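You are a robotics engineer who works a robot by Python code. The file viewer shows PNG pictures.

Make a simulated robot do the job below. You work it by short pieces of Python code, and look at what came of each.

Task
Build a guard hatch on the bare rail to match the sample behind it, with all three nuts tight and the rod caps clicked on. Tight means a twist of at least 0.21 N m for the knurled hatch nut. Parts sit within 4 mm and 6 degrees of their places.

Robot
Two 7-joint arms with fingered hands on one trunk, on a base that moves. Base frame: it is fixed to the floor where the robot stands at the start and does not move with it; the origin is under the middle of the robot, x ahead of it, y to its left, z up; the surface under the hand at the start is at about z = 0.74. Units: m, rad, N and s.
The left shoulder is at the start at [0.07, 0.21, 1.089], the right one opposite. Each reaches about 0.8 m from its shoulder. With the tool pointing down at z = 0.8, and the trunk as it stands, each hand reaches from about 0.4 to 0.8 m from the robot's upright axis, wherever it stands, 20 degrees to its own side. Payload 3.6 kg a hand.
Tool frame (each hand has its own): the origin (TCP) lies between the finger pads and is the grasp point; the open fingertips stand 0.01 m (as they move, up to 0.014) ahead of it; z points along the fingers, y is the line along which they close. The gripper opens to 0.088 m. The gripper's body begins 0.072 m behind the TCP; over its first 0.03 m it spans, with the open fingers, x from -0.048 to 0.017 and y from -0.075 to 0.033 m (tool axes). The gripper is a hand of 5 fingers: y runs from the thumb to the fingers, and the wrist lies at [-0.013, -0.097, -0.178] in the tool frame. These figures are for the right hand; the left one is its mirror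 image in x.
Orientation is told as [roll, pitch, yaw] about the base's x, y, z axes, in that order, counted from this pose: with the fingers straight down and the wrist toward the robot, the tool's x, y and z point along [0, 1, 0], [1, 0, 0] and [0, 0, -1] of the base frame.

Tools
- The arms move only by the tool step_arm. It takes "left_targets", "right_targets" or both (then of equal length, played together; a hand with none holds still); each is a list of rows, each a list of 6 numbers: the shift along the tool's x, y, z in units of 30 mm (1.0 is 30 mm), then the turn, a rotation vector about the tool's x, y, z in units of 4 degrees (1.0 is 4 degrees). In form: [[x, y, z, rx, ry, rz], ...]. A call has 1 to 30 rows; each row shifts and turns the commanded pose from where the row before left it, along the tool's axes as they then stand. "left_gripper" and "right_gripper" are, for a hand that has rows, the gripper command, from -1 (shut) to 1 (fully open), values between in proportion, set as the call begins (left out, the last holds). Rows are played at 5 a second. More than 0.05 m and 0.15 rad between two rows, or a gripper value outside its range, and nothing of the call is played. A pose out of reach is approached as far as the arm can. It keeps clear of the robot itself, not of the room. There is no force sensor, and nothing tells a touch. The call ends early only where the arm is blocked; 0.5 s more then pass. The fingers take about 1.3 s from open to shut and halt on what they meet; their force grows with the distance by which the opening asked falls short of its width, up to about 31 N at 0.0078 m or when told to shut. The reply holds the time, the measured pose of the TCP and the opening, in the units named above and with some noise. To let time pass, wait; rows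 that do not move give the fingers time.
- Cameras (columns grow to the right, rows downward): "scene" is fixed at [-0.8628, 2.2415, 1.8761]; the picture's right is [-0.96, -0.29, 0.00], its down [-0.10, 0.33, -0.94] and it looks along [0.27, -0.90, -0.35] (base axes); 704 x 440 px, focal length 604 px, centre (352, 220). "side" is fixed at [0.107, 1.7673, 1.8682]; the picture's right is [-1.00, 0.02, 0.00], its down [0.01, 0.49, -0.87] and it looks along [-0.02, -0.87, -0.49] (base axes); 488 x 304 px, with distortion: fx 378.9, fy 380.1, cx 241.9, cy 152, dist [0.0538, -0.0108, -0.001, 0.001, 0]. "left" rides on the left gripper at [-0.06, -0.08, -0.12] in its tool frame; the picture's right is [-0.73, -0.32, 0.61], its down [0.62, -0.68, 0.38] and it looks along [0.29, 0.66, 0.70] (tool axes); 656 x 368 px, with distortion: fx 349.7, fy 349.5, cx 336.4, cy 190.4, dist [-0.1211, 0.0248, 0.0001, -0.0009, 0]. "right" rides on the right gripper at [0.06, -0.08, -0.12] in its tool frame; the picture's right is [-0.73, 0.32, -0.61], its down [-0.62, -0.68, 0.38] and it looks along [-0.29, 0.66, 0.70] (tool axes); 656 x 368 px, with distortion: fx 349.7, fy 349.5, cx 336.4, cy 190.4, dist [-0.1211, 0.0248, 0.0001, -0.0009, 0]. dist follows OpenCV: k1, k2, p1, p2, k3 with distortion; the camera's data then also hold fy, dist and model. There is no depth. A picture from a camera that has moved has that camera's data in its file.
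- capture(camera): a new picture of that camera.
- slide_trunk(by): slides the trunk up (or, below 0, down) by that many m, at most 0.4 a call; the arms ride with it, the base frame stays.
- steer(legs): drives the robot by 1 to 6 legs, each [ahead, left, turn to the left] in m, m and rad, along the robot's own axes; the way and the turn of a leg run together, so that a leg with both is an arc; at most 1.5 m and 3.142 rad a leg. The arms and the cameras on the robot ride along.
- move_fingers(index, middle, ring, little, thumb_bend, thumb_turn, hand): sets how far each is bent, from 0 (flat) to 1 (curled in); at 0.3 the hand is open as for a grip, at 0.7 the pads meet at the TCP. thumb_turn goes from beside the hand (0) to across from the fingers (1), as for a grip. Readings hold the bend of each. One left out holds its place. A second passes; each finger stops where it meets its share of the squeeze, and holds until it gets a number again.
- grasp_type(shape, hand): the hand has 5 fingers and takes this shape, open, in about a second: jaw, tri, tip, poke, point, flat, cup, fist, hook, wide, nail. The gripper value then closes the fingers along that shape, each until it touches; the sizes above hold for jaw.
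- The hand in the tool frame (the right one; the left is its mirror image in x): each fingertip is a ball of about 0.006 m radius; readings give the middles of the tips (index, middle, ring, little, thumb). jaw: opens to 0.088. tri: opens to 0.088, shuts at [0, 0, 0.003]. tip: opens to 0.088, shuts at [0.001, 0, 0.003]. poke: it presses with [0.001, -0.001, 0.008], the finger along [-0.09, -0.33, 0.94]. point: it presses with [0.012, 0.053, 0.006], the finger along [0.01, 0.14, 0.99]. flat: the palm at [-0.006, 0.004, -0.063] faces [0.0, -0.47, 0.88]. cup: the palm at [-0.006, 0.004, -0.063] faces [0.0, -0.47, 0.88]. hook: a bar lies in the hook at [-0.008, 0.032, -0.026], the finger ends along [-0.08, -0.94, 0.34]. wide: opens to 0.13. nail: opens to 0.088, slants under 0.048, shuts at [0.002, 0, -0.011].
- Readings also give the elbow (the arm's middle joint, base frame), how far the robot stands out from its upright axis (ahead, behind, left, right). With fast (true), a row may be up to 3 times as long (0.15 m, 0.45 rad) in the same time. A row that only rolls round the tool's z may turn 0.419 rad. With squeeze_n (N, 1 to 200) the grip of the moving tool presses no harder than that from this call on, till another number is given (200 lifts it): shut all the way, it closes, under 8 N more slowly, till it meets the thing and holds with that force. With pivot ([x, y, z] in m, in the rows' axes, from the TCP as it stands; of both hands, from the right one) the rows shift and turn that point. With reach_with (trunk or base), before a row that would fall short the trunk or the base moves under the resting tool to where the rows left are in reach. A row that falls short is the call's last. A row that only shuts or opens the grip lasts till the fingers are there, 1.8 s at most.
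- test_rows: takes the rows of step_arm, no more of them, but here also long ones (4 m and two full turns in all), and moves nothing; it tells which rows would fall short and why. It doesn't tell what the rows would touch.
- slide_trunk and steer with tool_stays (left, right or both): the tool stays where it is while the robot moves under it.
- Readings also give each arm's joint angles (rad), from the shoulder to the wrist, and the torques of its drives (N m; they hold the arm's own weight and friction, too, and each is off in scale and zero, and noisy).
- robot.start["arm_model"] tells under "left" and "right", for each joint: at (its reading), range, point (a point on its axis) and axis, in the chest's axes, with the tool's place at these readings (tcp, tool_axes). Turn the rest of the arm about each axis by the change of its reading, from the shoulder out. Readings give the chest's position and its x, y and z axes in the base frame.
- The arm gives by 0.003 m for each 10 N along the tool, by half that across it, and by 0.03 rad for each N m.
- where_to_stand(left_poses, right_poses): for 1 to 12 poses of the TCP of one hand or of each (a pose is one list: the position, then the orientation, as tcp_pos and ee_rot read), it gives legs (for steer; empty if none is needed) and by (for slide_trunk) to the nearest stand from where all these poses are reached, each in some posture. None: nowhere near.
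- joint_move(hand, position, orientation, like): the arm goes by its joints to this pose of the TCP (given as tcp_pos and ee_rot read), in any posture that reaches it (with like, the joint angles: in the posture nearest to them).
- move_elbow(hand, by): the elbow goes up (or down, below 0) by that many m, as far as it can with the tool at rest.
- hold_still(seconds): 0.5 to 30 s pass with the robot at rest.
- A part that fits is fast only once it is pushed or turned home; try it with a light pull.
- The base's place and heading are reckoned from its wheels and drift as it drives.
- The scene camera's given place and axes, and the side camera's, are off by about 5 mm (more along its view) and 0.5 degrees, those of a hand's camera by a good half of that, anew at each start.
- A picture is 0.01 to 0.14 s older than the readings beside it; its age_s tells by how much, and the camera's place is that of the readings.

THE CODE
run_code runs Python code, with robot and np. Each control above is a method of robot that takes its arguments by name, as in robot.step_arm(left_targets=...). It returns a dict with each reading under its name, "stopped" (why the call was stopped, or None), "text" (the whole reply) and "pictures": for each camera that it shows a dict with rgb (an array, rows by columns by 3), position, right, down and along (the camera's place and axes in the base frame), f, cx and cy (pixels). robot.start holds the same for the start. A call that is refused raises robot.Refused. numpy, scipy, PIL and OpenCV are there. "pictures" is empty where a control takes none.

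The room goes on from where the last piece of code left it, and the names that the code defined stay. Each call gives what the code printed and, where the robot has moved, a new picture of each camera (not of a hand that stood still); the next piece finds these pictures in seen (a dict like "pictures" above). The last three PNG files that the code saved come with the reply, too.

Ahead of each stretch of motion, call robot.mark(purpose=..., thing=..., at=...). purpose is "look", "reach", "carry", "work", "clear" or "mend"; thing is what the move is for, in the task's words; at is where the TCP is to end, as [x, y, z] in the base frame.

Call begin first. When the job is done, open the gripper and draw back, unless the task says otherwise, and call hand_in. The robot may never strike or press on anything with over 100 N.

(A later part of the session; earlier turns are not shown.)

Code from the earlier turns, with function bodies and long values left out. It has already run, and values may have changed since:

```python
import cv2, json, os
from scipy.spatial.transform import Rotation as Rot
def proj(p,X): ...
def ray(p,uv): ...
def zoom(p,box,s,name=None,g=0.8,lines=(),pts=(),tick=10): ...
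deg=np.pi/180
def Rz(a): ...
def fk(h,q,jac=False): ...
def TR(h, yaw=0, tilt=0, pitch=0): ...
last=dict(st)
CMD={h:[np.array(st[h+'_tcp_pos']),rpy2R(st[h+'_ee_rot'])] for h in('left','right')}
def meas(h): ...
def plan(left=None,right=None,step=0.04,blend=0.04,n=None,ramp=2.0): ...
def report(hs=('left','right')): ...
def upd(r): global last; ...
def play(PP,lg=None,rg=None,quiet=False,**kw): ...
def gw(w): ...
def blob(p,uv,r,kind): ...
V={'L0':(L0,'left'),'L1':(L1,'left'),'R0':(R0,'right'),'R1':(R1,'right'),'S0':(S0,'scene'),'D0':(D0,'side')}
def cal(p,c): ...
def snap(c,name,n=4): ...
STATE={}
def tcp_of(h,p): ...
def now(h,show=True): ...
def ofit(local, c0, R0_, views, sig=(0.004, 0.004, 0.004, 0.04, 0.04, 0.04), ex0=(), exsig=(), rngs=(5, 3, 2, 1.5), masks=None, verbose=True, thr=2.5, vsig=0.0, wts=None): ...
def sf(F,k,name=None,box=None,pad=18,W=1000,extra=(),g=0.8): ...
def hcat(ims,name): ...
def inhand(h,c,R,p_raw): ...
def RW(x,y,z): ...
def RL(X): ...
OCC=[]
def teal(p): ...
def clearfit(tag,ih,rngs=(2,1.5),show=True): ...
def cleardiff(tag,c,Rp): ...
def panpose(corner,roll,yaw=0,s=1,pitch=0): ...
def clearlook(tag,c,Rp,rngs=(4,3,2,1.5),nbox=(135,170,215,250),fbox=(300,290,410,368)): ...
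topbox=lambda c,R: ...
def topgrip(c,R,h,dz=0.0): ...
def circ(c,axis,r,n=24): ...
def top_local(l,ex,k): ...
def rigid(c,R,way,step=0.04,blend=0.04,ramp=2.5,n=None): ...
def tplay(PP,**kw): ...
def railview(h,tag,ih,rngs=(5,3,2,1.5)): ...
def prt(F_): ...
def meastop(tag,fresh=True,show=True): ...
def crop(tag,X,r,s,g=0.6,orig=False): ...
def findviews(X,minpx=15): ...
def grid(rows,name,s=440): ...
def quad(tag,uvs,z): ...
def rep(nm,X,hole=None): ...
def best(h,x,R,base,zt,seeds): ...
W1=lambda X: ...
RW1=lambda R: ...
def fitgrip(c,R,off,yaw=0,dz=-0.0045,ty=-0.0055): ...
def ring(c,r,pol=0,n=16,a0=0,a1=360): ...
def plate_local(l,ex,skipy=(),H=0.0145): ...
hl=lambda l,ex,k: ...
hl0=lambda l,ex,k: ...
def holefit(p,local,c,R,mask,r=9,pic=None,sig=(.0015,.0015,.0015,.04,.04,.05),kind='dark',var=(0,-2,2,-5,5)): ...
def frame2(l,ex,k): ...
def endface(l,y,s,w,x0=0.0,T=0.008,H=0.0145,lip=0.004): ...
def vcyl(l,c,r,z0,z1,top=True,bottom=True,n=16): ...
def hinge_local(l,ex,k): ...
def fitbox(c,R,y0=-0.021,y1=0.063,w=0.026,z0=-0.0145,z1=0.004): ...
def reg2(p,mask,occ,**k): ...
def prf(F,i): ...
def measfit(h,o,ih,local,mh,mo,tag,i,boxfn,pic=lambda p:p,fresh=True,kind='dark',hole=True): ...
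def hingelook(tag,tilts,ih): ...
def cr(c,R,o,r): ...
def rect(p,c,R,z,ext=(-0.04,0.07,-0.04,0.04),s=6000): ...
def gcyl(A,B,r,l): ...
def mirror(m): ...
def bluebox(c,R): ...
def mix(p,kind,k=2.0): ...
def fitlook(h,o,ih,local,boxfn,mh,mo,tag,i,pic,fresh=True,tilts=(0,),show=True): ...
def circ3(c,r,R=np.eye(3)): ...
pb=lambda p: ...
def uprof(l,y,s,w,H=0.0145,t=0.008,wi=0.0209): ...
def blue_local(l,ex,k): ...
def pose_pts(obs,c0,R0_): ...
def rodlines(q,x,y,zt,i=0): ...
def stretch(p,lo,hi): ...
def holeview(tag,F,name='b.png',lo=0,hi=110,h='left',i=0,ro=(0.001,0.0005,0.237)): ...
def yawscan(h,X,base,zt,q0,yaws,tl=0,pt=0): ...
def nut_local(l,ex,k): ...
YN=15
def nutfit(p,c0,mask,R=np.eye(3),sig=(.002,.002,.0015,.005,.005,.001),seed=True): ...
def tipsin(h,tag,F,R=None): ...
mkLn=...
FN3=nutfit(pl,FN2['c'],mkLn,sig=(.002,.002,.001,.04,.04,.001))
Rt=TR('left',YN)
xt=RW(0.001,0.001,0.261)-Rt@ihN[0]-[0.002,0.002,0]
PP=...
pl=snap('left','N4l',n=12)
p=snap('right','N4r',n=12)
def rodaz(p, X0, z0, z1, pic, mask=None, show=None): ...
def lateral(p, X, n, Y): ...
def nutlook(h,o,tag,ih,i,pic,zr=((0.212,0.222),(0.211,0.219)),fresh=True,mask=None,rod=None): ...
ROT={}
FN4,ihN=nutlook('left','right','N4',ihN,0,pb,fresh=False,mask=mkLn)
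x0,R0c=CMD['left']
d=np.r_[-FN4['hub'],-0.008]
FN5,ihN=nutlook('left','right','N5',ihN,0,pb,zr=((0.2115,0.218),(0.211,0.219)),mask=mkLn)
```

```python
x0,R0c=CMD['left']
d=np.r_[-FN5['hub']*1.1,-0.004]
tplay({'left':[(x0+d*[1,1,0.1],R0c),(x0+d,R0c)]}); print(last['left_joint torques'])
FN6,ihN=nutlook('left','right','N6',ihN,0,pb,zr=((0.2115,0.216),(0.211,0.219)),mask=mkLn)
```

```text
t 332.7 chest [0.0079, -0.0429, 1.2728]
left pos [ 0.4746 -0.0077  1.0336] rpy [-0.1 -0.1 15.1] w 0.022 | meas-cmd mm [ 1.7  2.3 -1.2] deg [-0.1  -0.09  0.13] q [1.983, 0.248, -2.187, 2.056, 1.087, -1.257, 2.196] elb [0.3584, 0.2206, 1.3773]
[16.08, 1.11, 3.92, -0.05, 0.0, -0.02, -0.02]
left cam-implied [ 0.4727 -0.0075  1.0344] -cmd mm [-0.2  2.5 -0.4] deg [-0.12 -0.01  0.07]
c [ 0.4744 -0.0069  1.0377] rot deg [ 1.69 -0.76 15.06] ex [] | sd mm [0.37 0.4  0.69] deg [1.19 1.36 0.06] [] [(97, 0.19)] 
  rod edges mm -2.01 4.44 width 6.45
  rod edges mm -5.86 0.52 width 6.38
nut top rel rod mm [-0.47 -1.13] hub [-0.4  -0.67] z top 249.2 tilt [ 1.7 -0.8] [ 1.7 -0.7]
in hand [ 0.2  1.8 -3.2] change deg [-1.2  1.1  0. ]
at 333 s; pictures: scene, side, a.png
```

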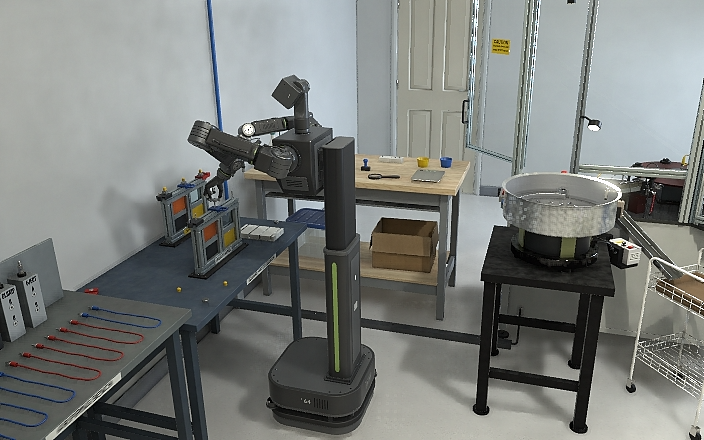

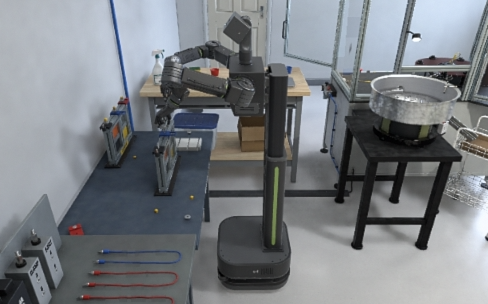

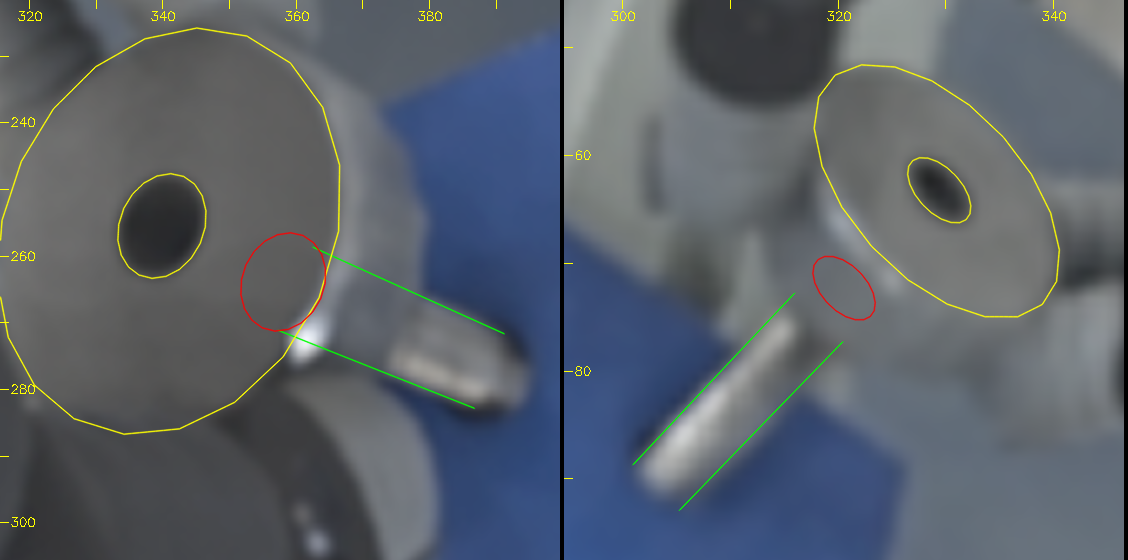

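```python
x0,R0c=CMD['left']
d=np.array([0.0005,0.0009,0])
tplay({'left':[(x0+d+[0,0,0.002],R0c),(x0+d+[0,0,0.0005],R0c),(x0+d+[0,0,-0.0012],R0c)]}); print(last['left_joint torques'])
FN7,ihN=nutlook('left','right','N7',ihN,0,pb,zr=((0.2115,0.215),(0.211,0.219)),mask=mkLn)
```

```text
t 333.6 chest [0.0079, -0.0431, 1.2727]
left pos [ 0.4763 -0.006   1.0331] rpy [-0.1  0.1 15.1] w 0.022 | meas-cmd mm [ 2.9  3.1 -0.5] deg [-0.13  0.03  0.13] q [1.979, 0.253, -2.19, 2.054, 1.082, -1.253, 2.19] elb [0.3571, 0.2219, 1.3767]
[17.72, 1.01, 4.72, -1.43, -0.37, -0.25, 0.0]
left cam-implied [ 0.4751 -0.0074  1.0334] -cmd mm [ 1.6  1.8 -0.2] deg [-0.19  0.13  0.06]
c [ 0.4764 -0.0069  1.0366] rot deg [ 1.2   0.14 15.05] ex [] | sd mm [0.36 0.4  0.67] deg [1.13 1.23 0.06] [] [(98, 0.22)] 
  rod edges mm -3.83 2.76 width 6.59
  rod edges mm -5.81 0.61 width 6.42
nut top rel rod mm [0.65 0.57] hub [0.53 0.85] z top 248.2 tilt [1.2 0.1] [1.2 0.1]
in hand [ 0.   1.4 -3.2] change deg [ 0.7 -0.5 -0. ]
at 334 s; pictures: scene, side, a.png
```

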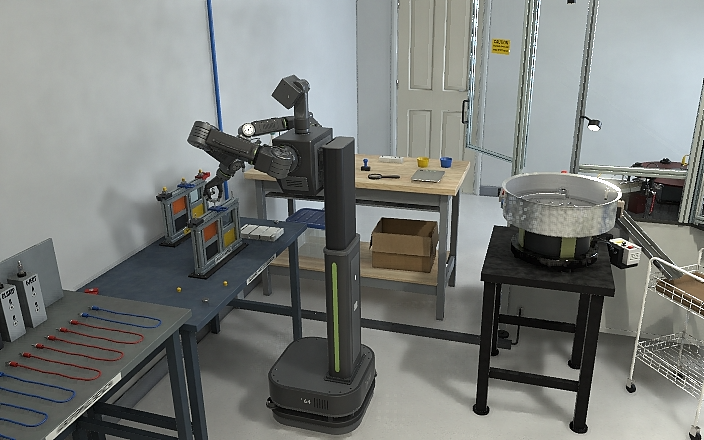

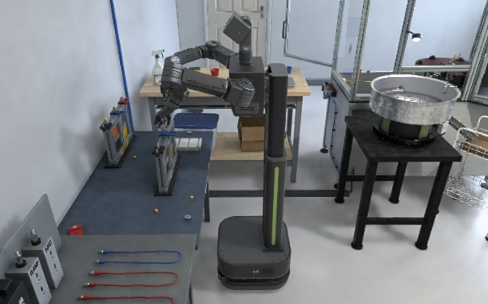

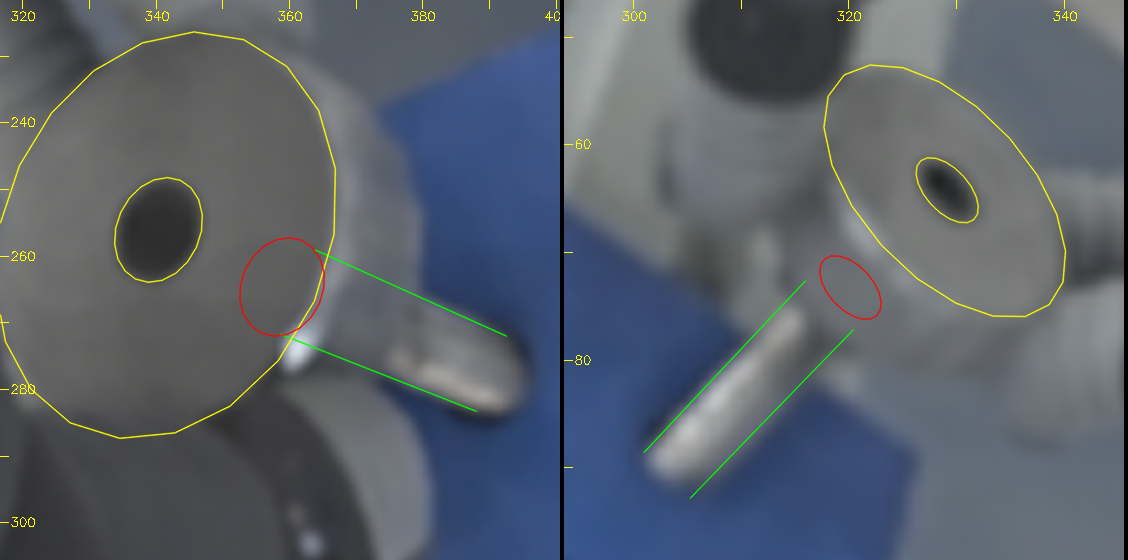

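```python
x0,R0c=CMD['left']
tplay(plan(left=[(x0+[0,0,-0.004],R0c)],n=2)); print(last['left_joint torques'])
FN8,ihN=nutlook('left','right','N8',ihN,0,pb,zr=((0.2105,0.2125),(0.211,0.217)),mask=mkLn)
```

```text
t 334.4 chest [0.0094, -0.0444, 1.2712]
left pos [ 0.4749 -0.0068  1.0284] rpy [-0.2  0.1 15.1] w 0.022 | meas-cmd mm [ 1.5  2.3 -1.2] deg [-0.24 -0.    0.13] q [1.969, 0.251, -2.196, 2.054, 1.068, -1.253, 2.199] elb [0.3617, 0.223, 1.3718]
[17.28, 0.9, 4.24, -0.76, -0.27, -0.4, 0.06]
left cam-implied [ 0.4749 -0.0071  1.0276] -cmd mm [ 1.4  2.1 -2. ] deg [-0.22 -0.05  0.1 ]
c [ 0.4762 -0.0066  1.0309] rot deg [ 0.06  0.38 15.09] ex [] | sd mm [0.36 0.4  0.67] deg [1.11 1.25 0.06] [] [(99, 0.22)] 
  rod edges mm -4.07 2.59 width 6.66
  rod edges mm -5.81 0.61 width 6.42
nut top rel rod mm [0.71 1.6 ] hub [0.61 1.59] z top 242.5 tilt [0.1 0.4] [0.1 0.4]
in hand [ 0.1  1.4 -3.3] change deg [ 0.4 -1.1 -0. ]
at 334 s; pictures: scene, left, side, a.png
```

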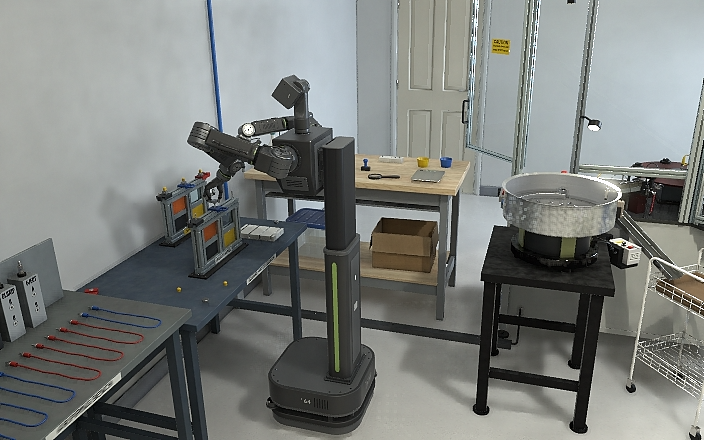

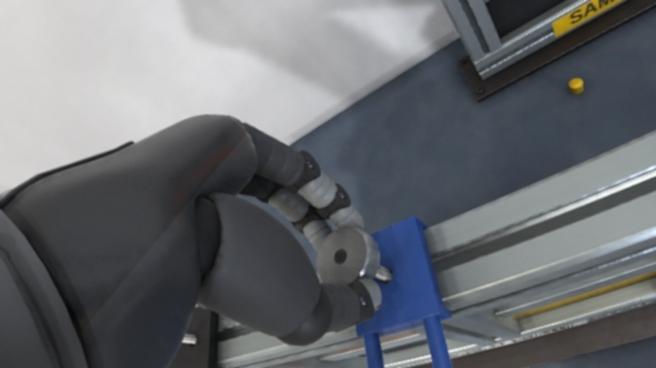

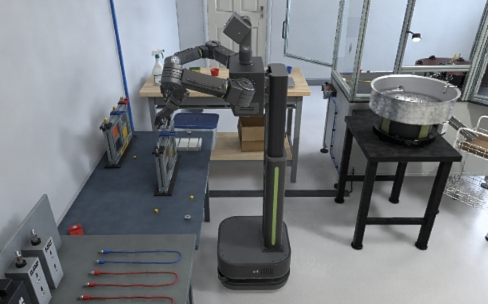

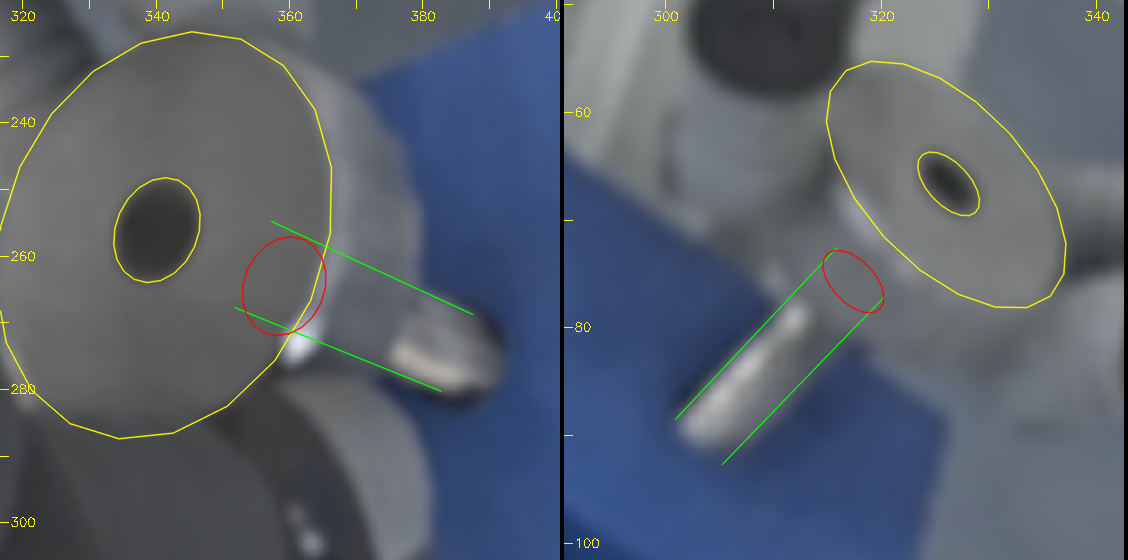

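```python
def nutz(h,o,tag,ih,i,mask,fresh=True):
    if fresh: now(h); snap(h,tag+h[0],n=8); (snap(o,tag+o[0],n=10) if o else 0)
    p=cal(*V[tag+h[0]]); x,R=tcp_of(h,V[tag+h[0]][0])
    F=ofit(nut_local,x+R@ih[0],R@ih[1],[p],masks=[mask],sig=(.001,.001,.001,.04,.04,.001),rngs=(3,2,1.5),thr=1.5,verbose=False)
    ih2=inhand(h,F['c'],F['R'],V[tag+h[0]][0]); print('nut',np.round((RL(F['c'])-[0,0.16*i,0])*1e3,1),'tilt',np.round((F['R'][:2,2])/deg,1),'in hand',np.round(ih2[0]*1e3,1),'tq',last[h+'_joint torques'])
    u=proj(p,F['c'])[0]; ims=[zoom(p,(u[0]-50,u[1]-45,u[0]+60,u[1]+55),5,lines=[circ3(F['c'],0.0132,F['R'])])]
    if o:
        q=cal(*V[tag+o[0]]); u=proj(q,F['c'])[0]; ims.append(zoom(q,(u[0]-35,u[1]-25,u[0]+25,u[1]+35),8.3))
    hcat(ims,'a.png'); return F,ih2
x0,R0c=CMD['left']
tplay(plan(left=[(x0+[0,-0.0002,-0.011],R0c)],n=3))
FN9,ihN=nutz('left','right','N9',ihN,0,mkLn)
```

```text
t 335.5 chest [0.0092, -0.0443, 1.2712]
left pos [ 0.4753 -0.0076  1.017 ] rpy [-0.1  0.1 15.1] w 0.022 | meas-cmd mm [ 1.9  1.7 -1.6] deg [-0.13  0.03  0.13] q [1.941, 0.244, -2.208, 2.042, 1.042, -1.251, 2.213] elb [0.3635, 0.2197, 1.3664]
left cam-implied [ 0.476  -0.0073  1.0167] -cmd mm [ 2.6  2.1 -1.9] deg [-0.19 -0.04  0.05]
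nut [  3.1   1.6 231.5] tilt [0.3 0. ] in hand [-0.   1.4 -3.3] tq [17.63, 0.97, 4.97, -1.32, -0.31, -0.41, 0.05]
at 335 s; pictures: scene, left, side, a.png
```

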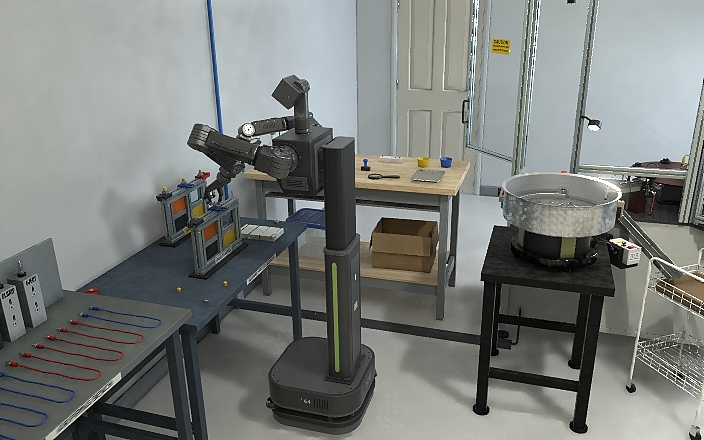

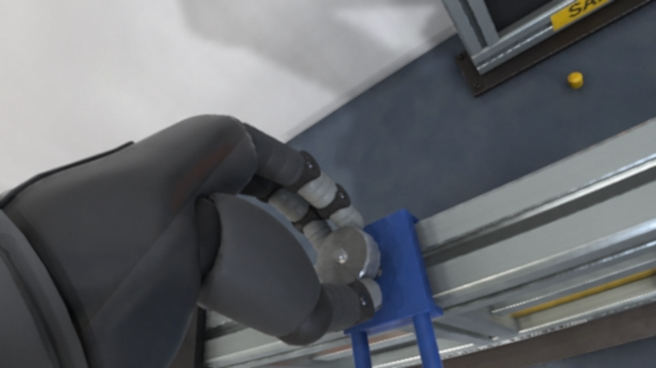

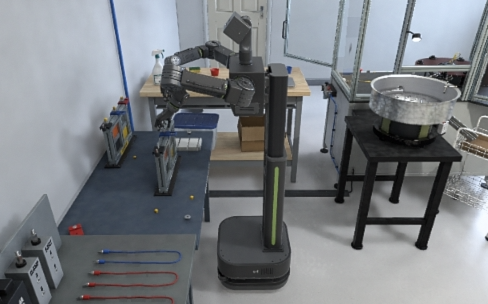

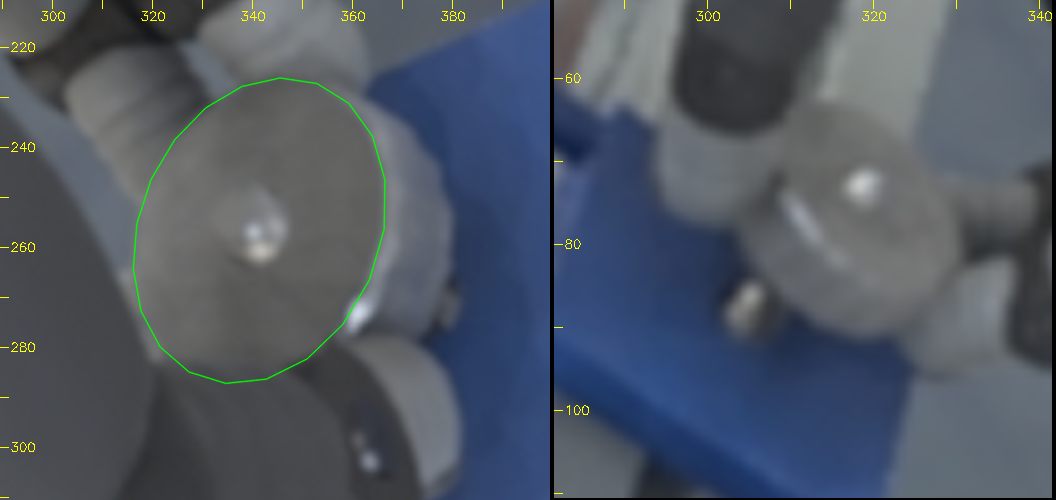

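```python
x0,R0c=CMD['left']
tplay(plan(left=[(x0+[0,0,-0.007],R0c)],n=3))
FN10,ihN=nutz('left','right','N10',ihN,0,mkLn)
```

```text
t 336.4 chest [0.0086, -0.0431, 1.2732]
left pos [ 0.4766 -0.008   1.01  ] rpy [-0.2 -0.1 15.1] w 0.022 | meas-cmd mm [ 3.2  1.3 -1.6] deg [-0.21 -0.11  0.13] q [1.934, 0.23, -2.224, 2.033, 1.03, -1.239, 2.229] elb [0.3665, 0.2175, 1.3621]
left cam-implied [ 0.4753 -0.0074  1.0104] -cmd mm [ 1.8  1.9 -1.2] deg [-0.13  0.03  0.08]
nut [  1.9   1.7 225.2] tilt [-0.1  0.4] in hand [ 0.3  1.1 -3.3] tq [17.76, 0.91, 3.97, -0.59, -0.08, -0.24, 0.02]
at 336 s; pictures: scene, left, side, a.png
```

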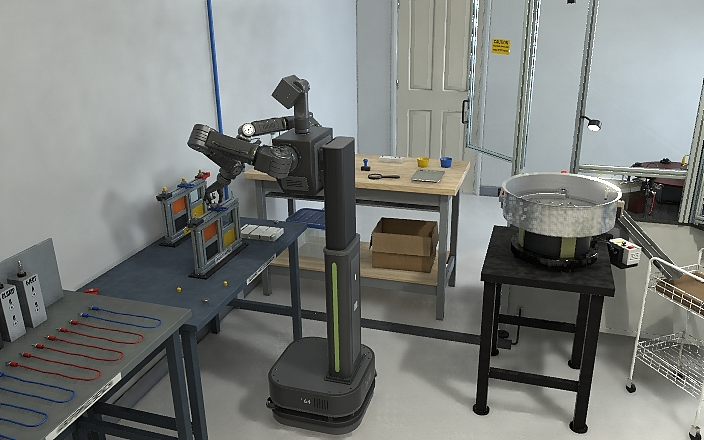

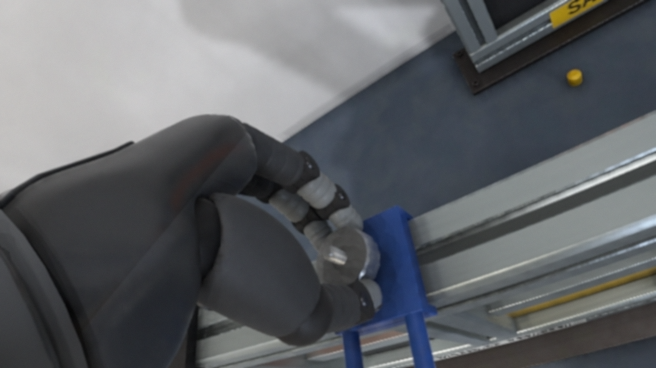

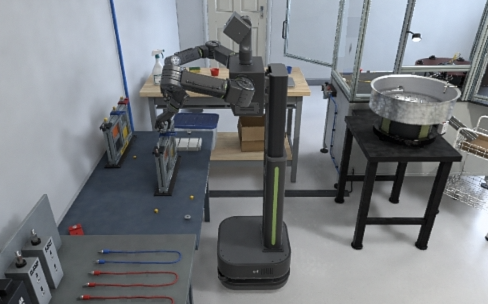

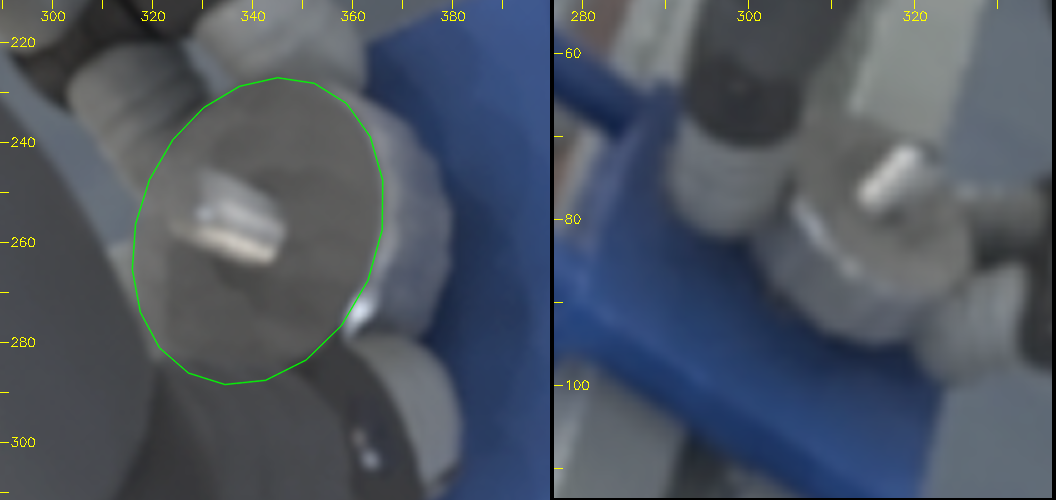

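```python
def roll(h,ang,piv=(0,0),step=14,g=None,ramp=True,**kw):
    # turn about the tool's z by ang degrees (positive: clockwise seen from above), round the point piv (tool x,y)
    n=max(1,int(np.ceil(abs(ang)/step))+ (1 if ramp else 0)); w=np.ones(n)
    if ramp and n>2: w[0]=w[-1]=0.5
    w=w/w.sum()*ang
    a={h+'_targets':[[0,0,0,0,0,float(v/4)] for v in w]}
    if g is not None: a[h+'_gripper']=float(g)
    pv=[float(piv[0]),float(piv[1]),0.0]
    r=upd(robot.step_arm(**a,pivot=pv,**kw)); x,R=CMD[h]; R2=R@Rz(ang)
    CMD[h]=[x+R@pv-R2@pv,R2]
    if r.get('stopped'): print(r['text'][:600]); CMD[h]=list(meas(h))
    print('t',last['time_s']); report([h]); return r
def tipdefl(h):
    t=np.array(last[h+'_fingertips'])*1e3; print('tips',t[[0,1,4]].round(1).tolist(),'shear',round((t[0,0]+t[1,0])/2-t[4,0],1),'bend',last[h+'_bend'],'tq',last[h+'_joint torques'])
robot.mark(purpose='work',thing='knurled nut',at=[0.475,-0.008,1.009])
x0,R0c=CMD['left']
play({'left':[(x0+[0,0,-0.0015],R0c)]},lg=-1,squeeze_n=20,quiet=True); tipdefl('left')
roll('left',65,ihN[0][:2]); tipdefl('left')
FN11,ih_=nutz('left','right','N11',ihN,0,mkLn)
```

```text
tips [[-8.2, 14.8, 2.0], [8.4, 14.8, 2.6], [0.4, -17.4, 1.8]] shear -0.3 bend [0.63, 0.62, 1.0, 1.0, 0.61, 1.0] tq [15.78, 1.96, 3.21, -0.71, 0.13, -0.22, -0.12]
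t 338.8
left pos [ 0.4747 -0.0055  1.0104] rpy [  0.2   0.  -49.6] w 0.0194 | meas-cmd mm [1.2 2.6 0.3] deg [ 0.15 -0.18  0.38] q [1.901, 0.555, -2.246, 2.023, 0.998, -0.506, 0.962] elb [0.3368, 0.312, 1.342]
tips [[-8.3, 15.0, 2.8], [8.4, 16.3, 2.1], [-0.7, -15.6, 1.7]] shear 0.7 bend [0.62, 0.62, 1.0, 1.0, 0.61, 1.0] tq [16.06, -1.05, 3.78, -0.24, 0.03, 0.06, -0.04]
left cam-implied [ 0.4759 -0.0078  1.01  ] -cmd mm [ 2.4  0.3 -0.1] deg [ 0.16 -0.09  0.32]
nut [  2.7   0.3 225.3] tilt [-0.   0.8] in hand [ 0.6  1.  -3.8] tq [16.06, -1.05, 3.78, -0.24, 0.03, 0.06, -0.04]
at 339 s; pictures: scene, left, side, a.png
```

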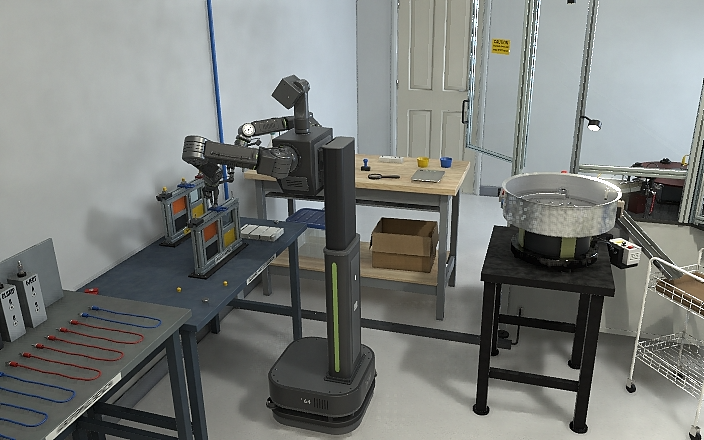

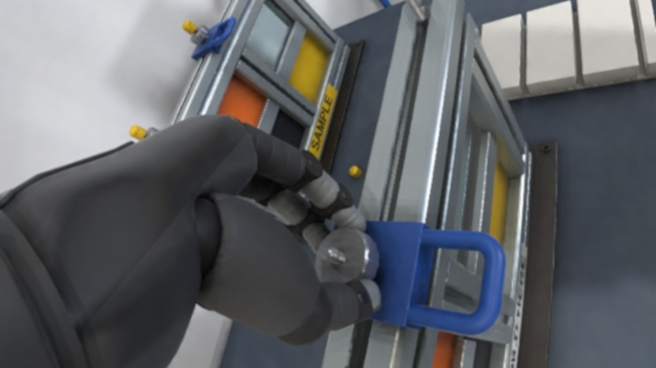

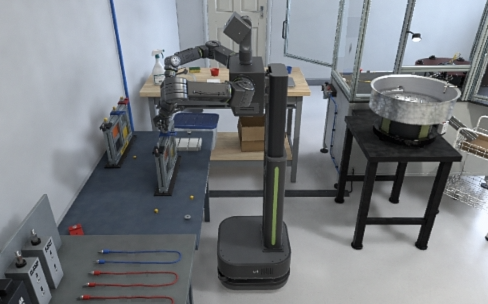

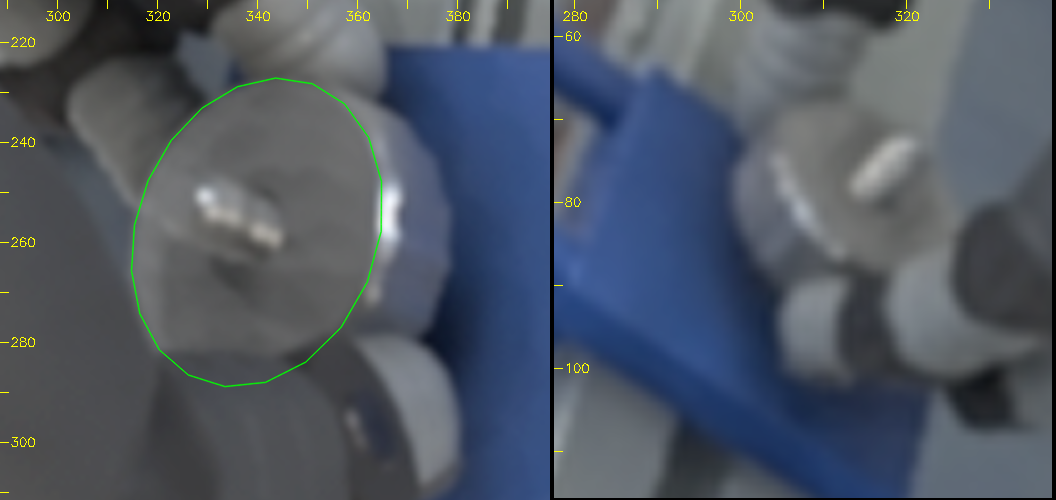

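```python
roll('left',78,ihN[0][:2]); tipdefl('left')
FN12,ih_=nutz('left','right','N12',ihN,0,mkLn)
```

```text
t 340.7
left pos [ 0.476  -0.0052  1.0087] rpy [   0.1   -0.1 -127.9] w 0.0197 | meas-cmd mm [ 1.2  2.5 -1.4] deg [-0.12 -0.06  0.12] q [1.539, 0.469, -1.801, 1.443, 2.239, -1.182, -1.471] elb [0.3603, 0.2812, 1.2584]
tips [[-5.9, 16.1, 2.9], [8.9, 15.9, 2.0], [-0.7, -15.6, 1.7]] shear 2.2 bend [0.62, 0.62, 1.0, 1.0, 0.61, 1.0] tq [18.79, -0.15, 4.38, 0.22, 0.13, -0.12, 0.01]
left cam-implied [ 0.4764 -0.0057  1.0095] -cmd mm [ 1.6  2.  -0.6] deg [-0.13 -0.02  0.23]
nut [  2.7   1.1 224.9] tilt [ 0.8 -0.2] in hand [ 1.5  1.1 -3.9] tq [18.79, -0.15, 4.38, 0.22, 0.13, -0.12, 0.01]
at 341 s; pictures: scene, left, side, a.png
```

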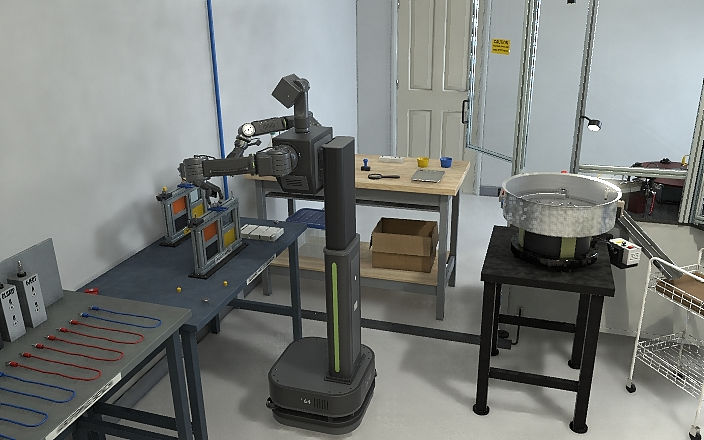

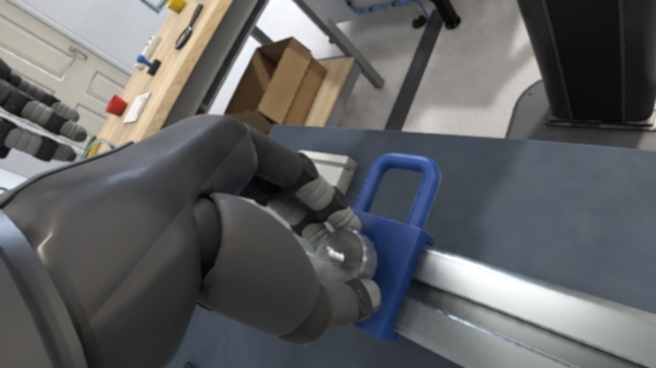

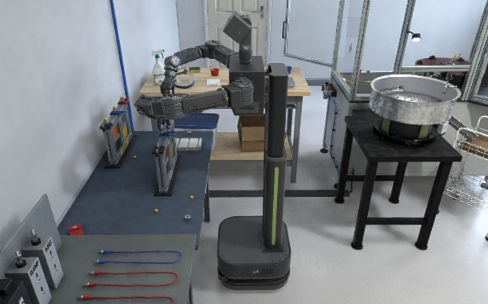

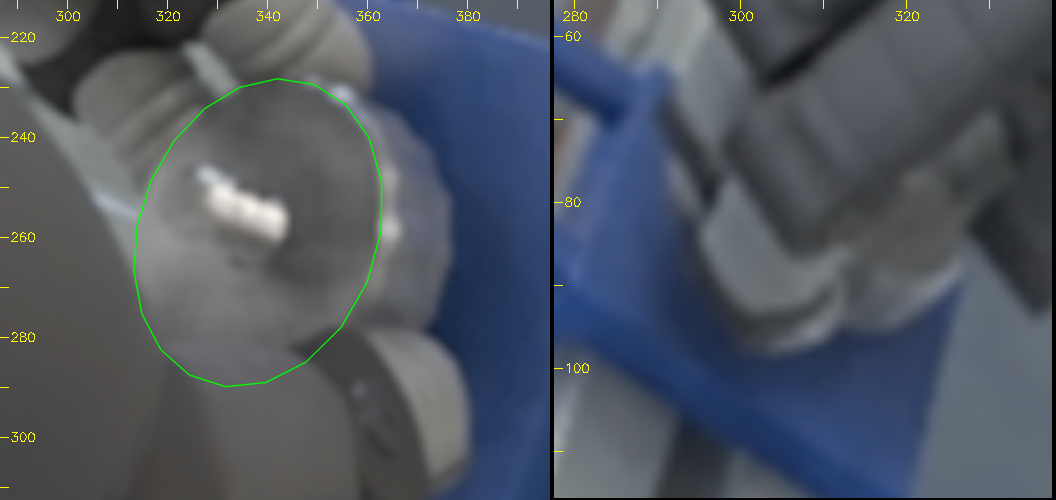

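```python
def rollw(h,w,piv=(0,0),g=None,**kw):
    w=np.array(w,float); a={h+'_targets':[[0,0,0,0,0,float(v/4)] for v in w]}
    if g is not None: a[h+'_gripper']=float(g)
    pv=[float(piv[0]),float(piv[1]),0.0]
    r=upd(robot.step_arm(**a,pivot=pv,**kw)); x,R=CMD[h]; R2=R@Rz(w.sum()); CMD[h]=[x+R@pv-R2@pv,R2]
    if r.get('stopped'): print(r['text'][:600]); CMD[h]=list(meas(h))
    print('t',last['time_s']); report([h]); return r
def sweep(ang,step,lead=()):
    s=np.sign(ang); rest=abs(ang)-sum(lead); n=int(np.ceil(rest/step))+1; w=np.ones(n); w[0]=w[-1]=0.5
    return s*np.r_[lead,w/w.sum()*rest]
PV=(0.0002,0.001)
rollw('left',sweep(-143,21,(0.3,0.7)),PV,g=gw(0.038)); now('left')
pl=snap('left','N13l',n=8); x,R=tcp_of('left',V['N13l'][0])
F=ofit(nut_local,x+R@ihN[0],np.eye(3),[pl],masks=[mkLn],sig=(.002,.002,.0015,.02,.02,.001),rngs=(5,3,2,1.5),thr=1.5); tipsin('left','N13l',F); print(RL(F['c']))
p=snap('right','N13r',n=10)
hcat([sf(F,0,W=550,g=1.0,pad=30),zoom(p,(280,50,340,110),8.3)],'a.png')
```

```text
t 343.3
left pos [ 0.4749 -0.0065  1.0086] rpy [-0.3  0.  14.8] w 0.0381 | meas-cmd mm [ 1.5  2.6 -1.5] deg [-0.28 -0.07 -0.16] q [1.841, 0.295, -2.129, 2.04, 0.979, -1.335, 2.166] elb [0.3674, 0.2322, 1.3337]
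left cam-implied [ 0.4749 -0.0071  1.0088] -cmd mm [ 1.5  2.  -1.3] deg [-0.11 -0.12 -0.14]
c [ 0.4775 -0.0068  1.013 ] rot deg [-0.32  0.35 -0.  ] ex [] | sd mm [0.39 0.51 0.89] deg [0.82 0.9  0.06] [] [(90, 0.17)] 
[[21.9, -7.0, -7.6], [22.8, 8.5, -7.7], [-29.4, 0.2, -7.1]]
[0.0032 0.0018 0.2246]
at 343 s; pictures: scene, left, side, a.png
```

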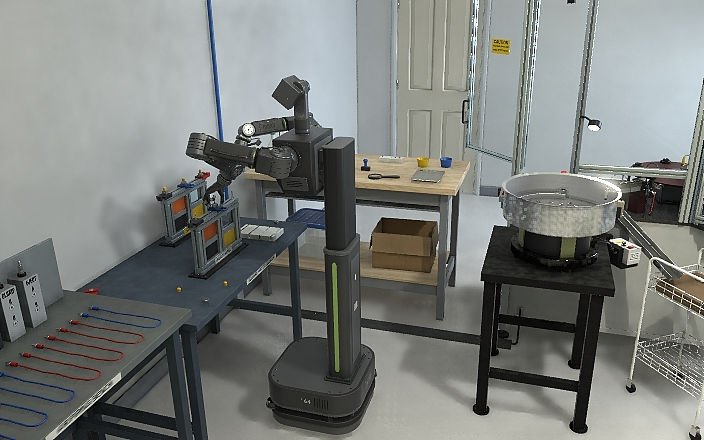

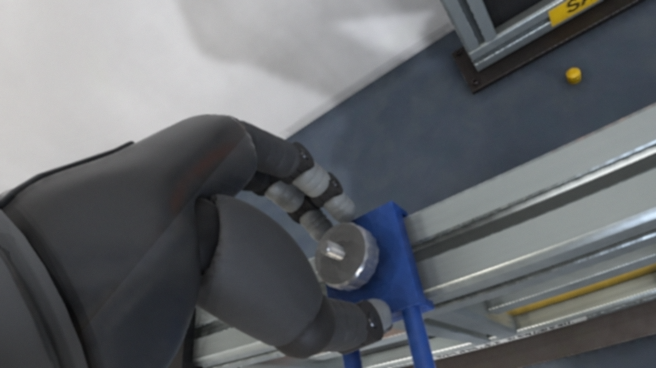

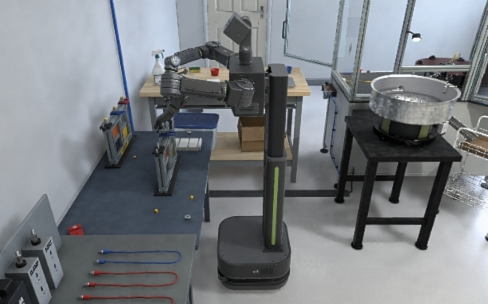

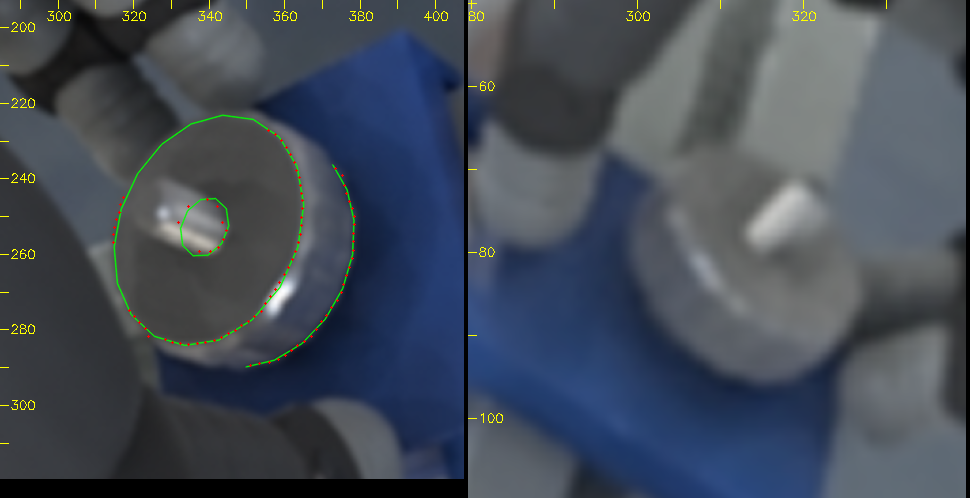

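```python
x0,R0c=CMD['left']; d=R0c@[-0.0003,0.0012,-0.0012]
play({'left':[(x0+d*0.6,R0c),(x0+d,R0c)]},lg=-1,squeeze_n=25,quiet=True); tipdefl('left'); print(last['time_s'],last['left_width'])
rollw('left',sweep(70,14),PV); tipdefl('left')
FN14,ih_=nutz('left','right','N14',ihN,0,mkLn)
```

```text
tips [[-7.3, 18.2, 4.1], [7.8, 16.9, 3.5], [0.2, -19.3, 3.0]] shear 0.0 bend [0.59, 0.59, 0.95, 0.96, 0.6, 1.0] tq [18.89, 0.43, 4.65, -0.71, -0.25, -0.26, 0.0]
344.3 0.0223
t 346.0
left pos [ 0.4772 -0.005   1.0085] rpy [  0.1  -0.4 -54.8] w 0.0172 | meas-cmd mm [ 2.4  2.9 -2.8] deg [-0.3  -0.28  0.23] q [1.881, 0.578, -2.234, 2.0, 1.101, -0.456, 0.764] elb [0.3375, 0.3164, 1.3366]
tips [[-9.1, 16.2, 3.4], [10.3, 15.4, 3.1], [-0.5, -15.1, 2.3]] shear 1.1 bend [0.6, 0.63, 1.0, 1.0, 0.61, 1.0] tq [17.96, -0.3, 6.15, -0.23, -0.02, 0.28, 0.0]
left cam-implied [ 0.4767 -0.0048  1.0086] -cmd mm [ 1.9  3.1 -2.7] deg [-0.28 -0.27  0.22]
nut [  3.1   1.7 224.3] tilt [-0.2  1.2] in hand [-0.6  2.1 -4.2] tq [17.96, -0.3, 6.15, -0.23, -0.02, 0.28, 0.0]
at 346 s; pictures: scene, left, side, a.png
```

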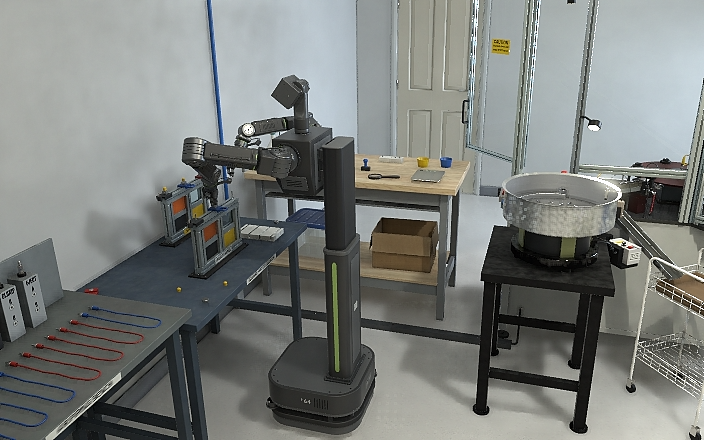

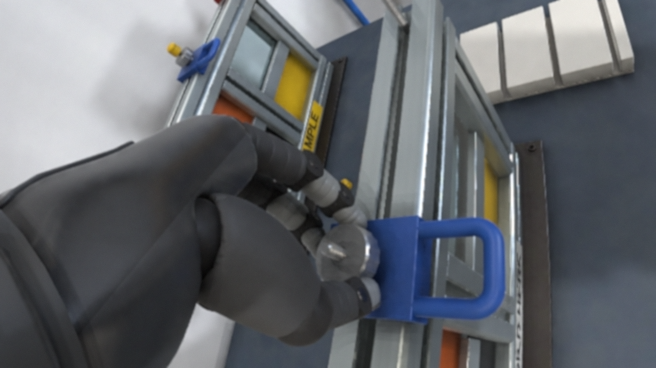

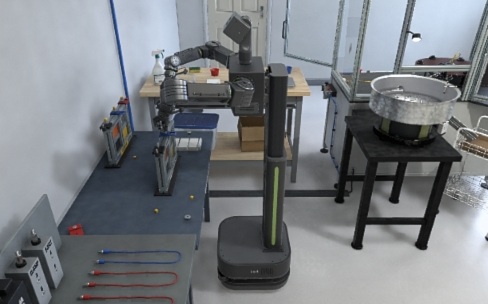

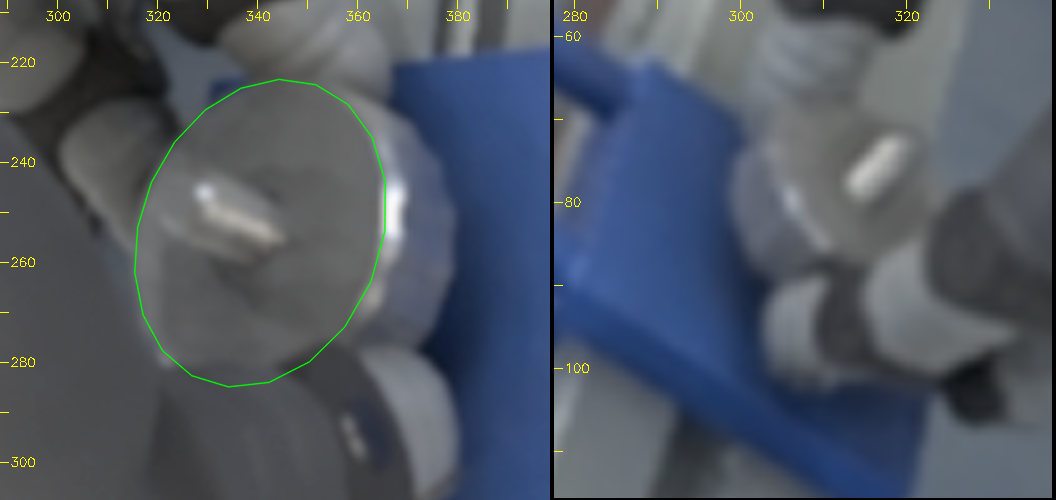

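```python
rollw('left',sweep(73,14),PV); tipdefl('left')
FN15,ih_=nutz('left','right','N15',ihN,0,mkLn)
```

```text
t 347.8
left pos [ 0.4784 -0.0065  1.009 ] rpy [  -0.1   -0.5 -128.1] w 0.0171 | meas-cmd mm [ 2.4  1.2 -2.3] deg [-0.37  0.36 -0.06] q [1.55, 0.469, -1.801, 1.44, 2.26, -1.194, -1.482] elb [0.3576, 0.2814, 1.2583]
tips [[-7.3, 16.0, 2.4], [5.4, 16.5, 2.8], [2.6, -15.4, 2.5]] shear -3.6 bend [0.61, 0.61, 1.0, 1.0, 0.6, 1.0] tq [21.1, 1.59, 5.69, -0.05, 0.38, -0.81, 0.14]
left cam-implied [ 0.4763 -0.0076  1.0086] -cmd mm [ 0.3  0.1 -2.7] deg [-0.5   0.51 -0.03]
nut [  1.1   0.1 224.2] tilt [1.1 0.9] in hand [-0.2  1.3 -4. ] tq [21.1, 1.59, 5.69, -0.05, 0.38, -0.81, 0.14]
at 348 s; pictures: scene, left, side, a.png
```

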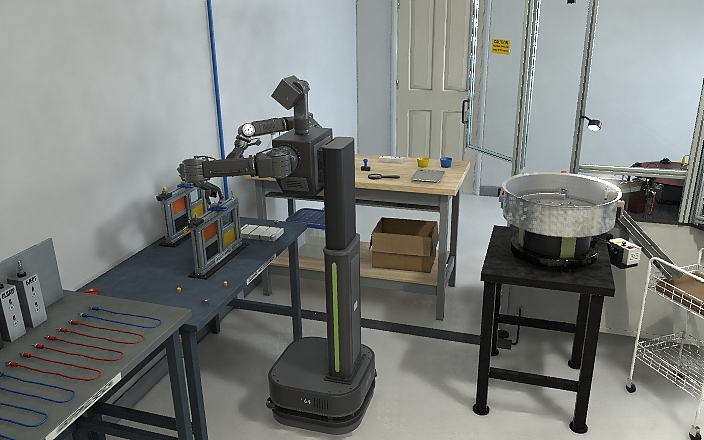

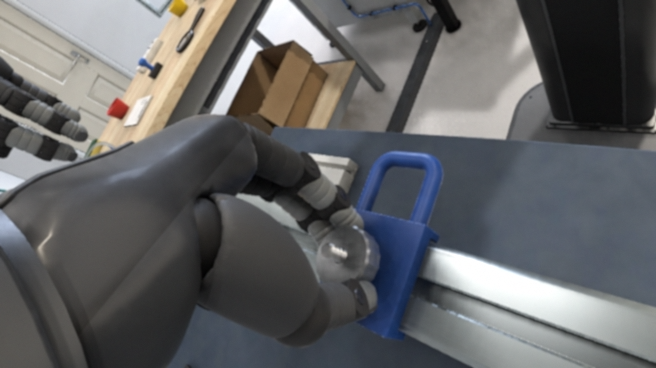

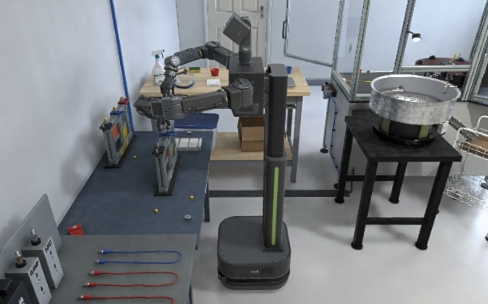

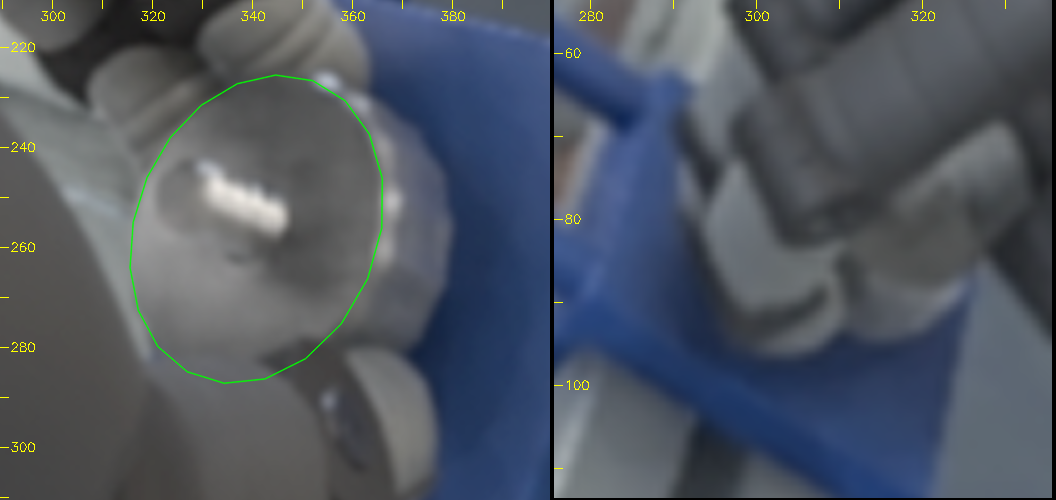

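```python
def wrench(h,q,dtau,sig=(.5,.5,.4,.5,.08,.1,.04),prior=(8,8,8,.15,.15,1.0)):
    xc,Rc_,J,P=fk(h,np.array(q),True); A=J.T/np.array(sig)[:,None]; A=np.vstack([A,np.diag(1/np.array(prior))]); b=np.r_[np.array(dtau)/sig,np.zeros(6)]
    w=np.linalg.lstsq(A,b,rcond=None)[0]; sd=np.sqrt(np.diag(np.linalg.inv(A.T@A)))
    print('hand exerts F',np.round(w[:3],1),'M',np.round(w[3:],2),'sd',np.round(sd,2)); return w
def tqs(tag,h): return np.array(STATE[tag][0][h+'_joint torques'])
for a,b in (('N15l','N12l'),('N14l','N11l')):
    wrench('left',STATE[a][0]['left_joint angles'],tqs(a,'left')-tqs(b,'left'))
print(robot.capture(camera='left').keys())
print([robot.capture(camera='left').get('left_joint torques') for i in range(3)])
hcat([zoom(stretch(cal(*V[t]),40,160),(300,205,395,310),5,g=1.0) for t in('N12l','N14l','N15l')],'a.png')
```

```text
hand exerts F [-0.7  4.3  6.5] M [-0.02  0.01  0.02] sd [0.84 0.75 0.81 0.12 0.14 0.09]
hand exerts F [-1.   1.2  6.5] M [ 0.05 -0.01  0.04] sd [1.11 1.11 1.3  0.13 0.14 0.1 ]
dict_keys(['stopped', 'text', 'taken', 'pictures'])
[None, None, None]
at 348 s; pictures: a.png
```

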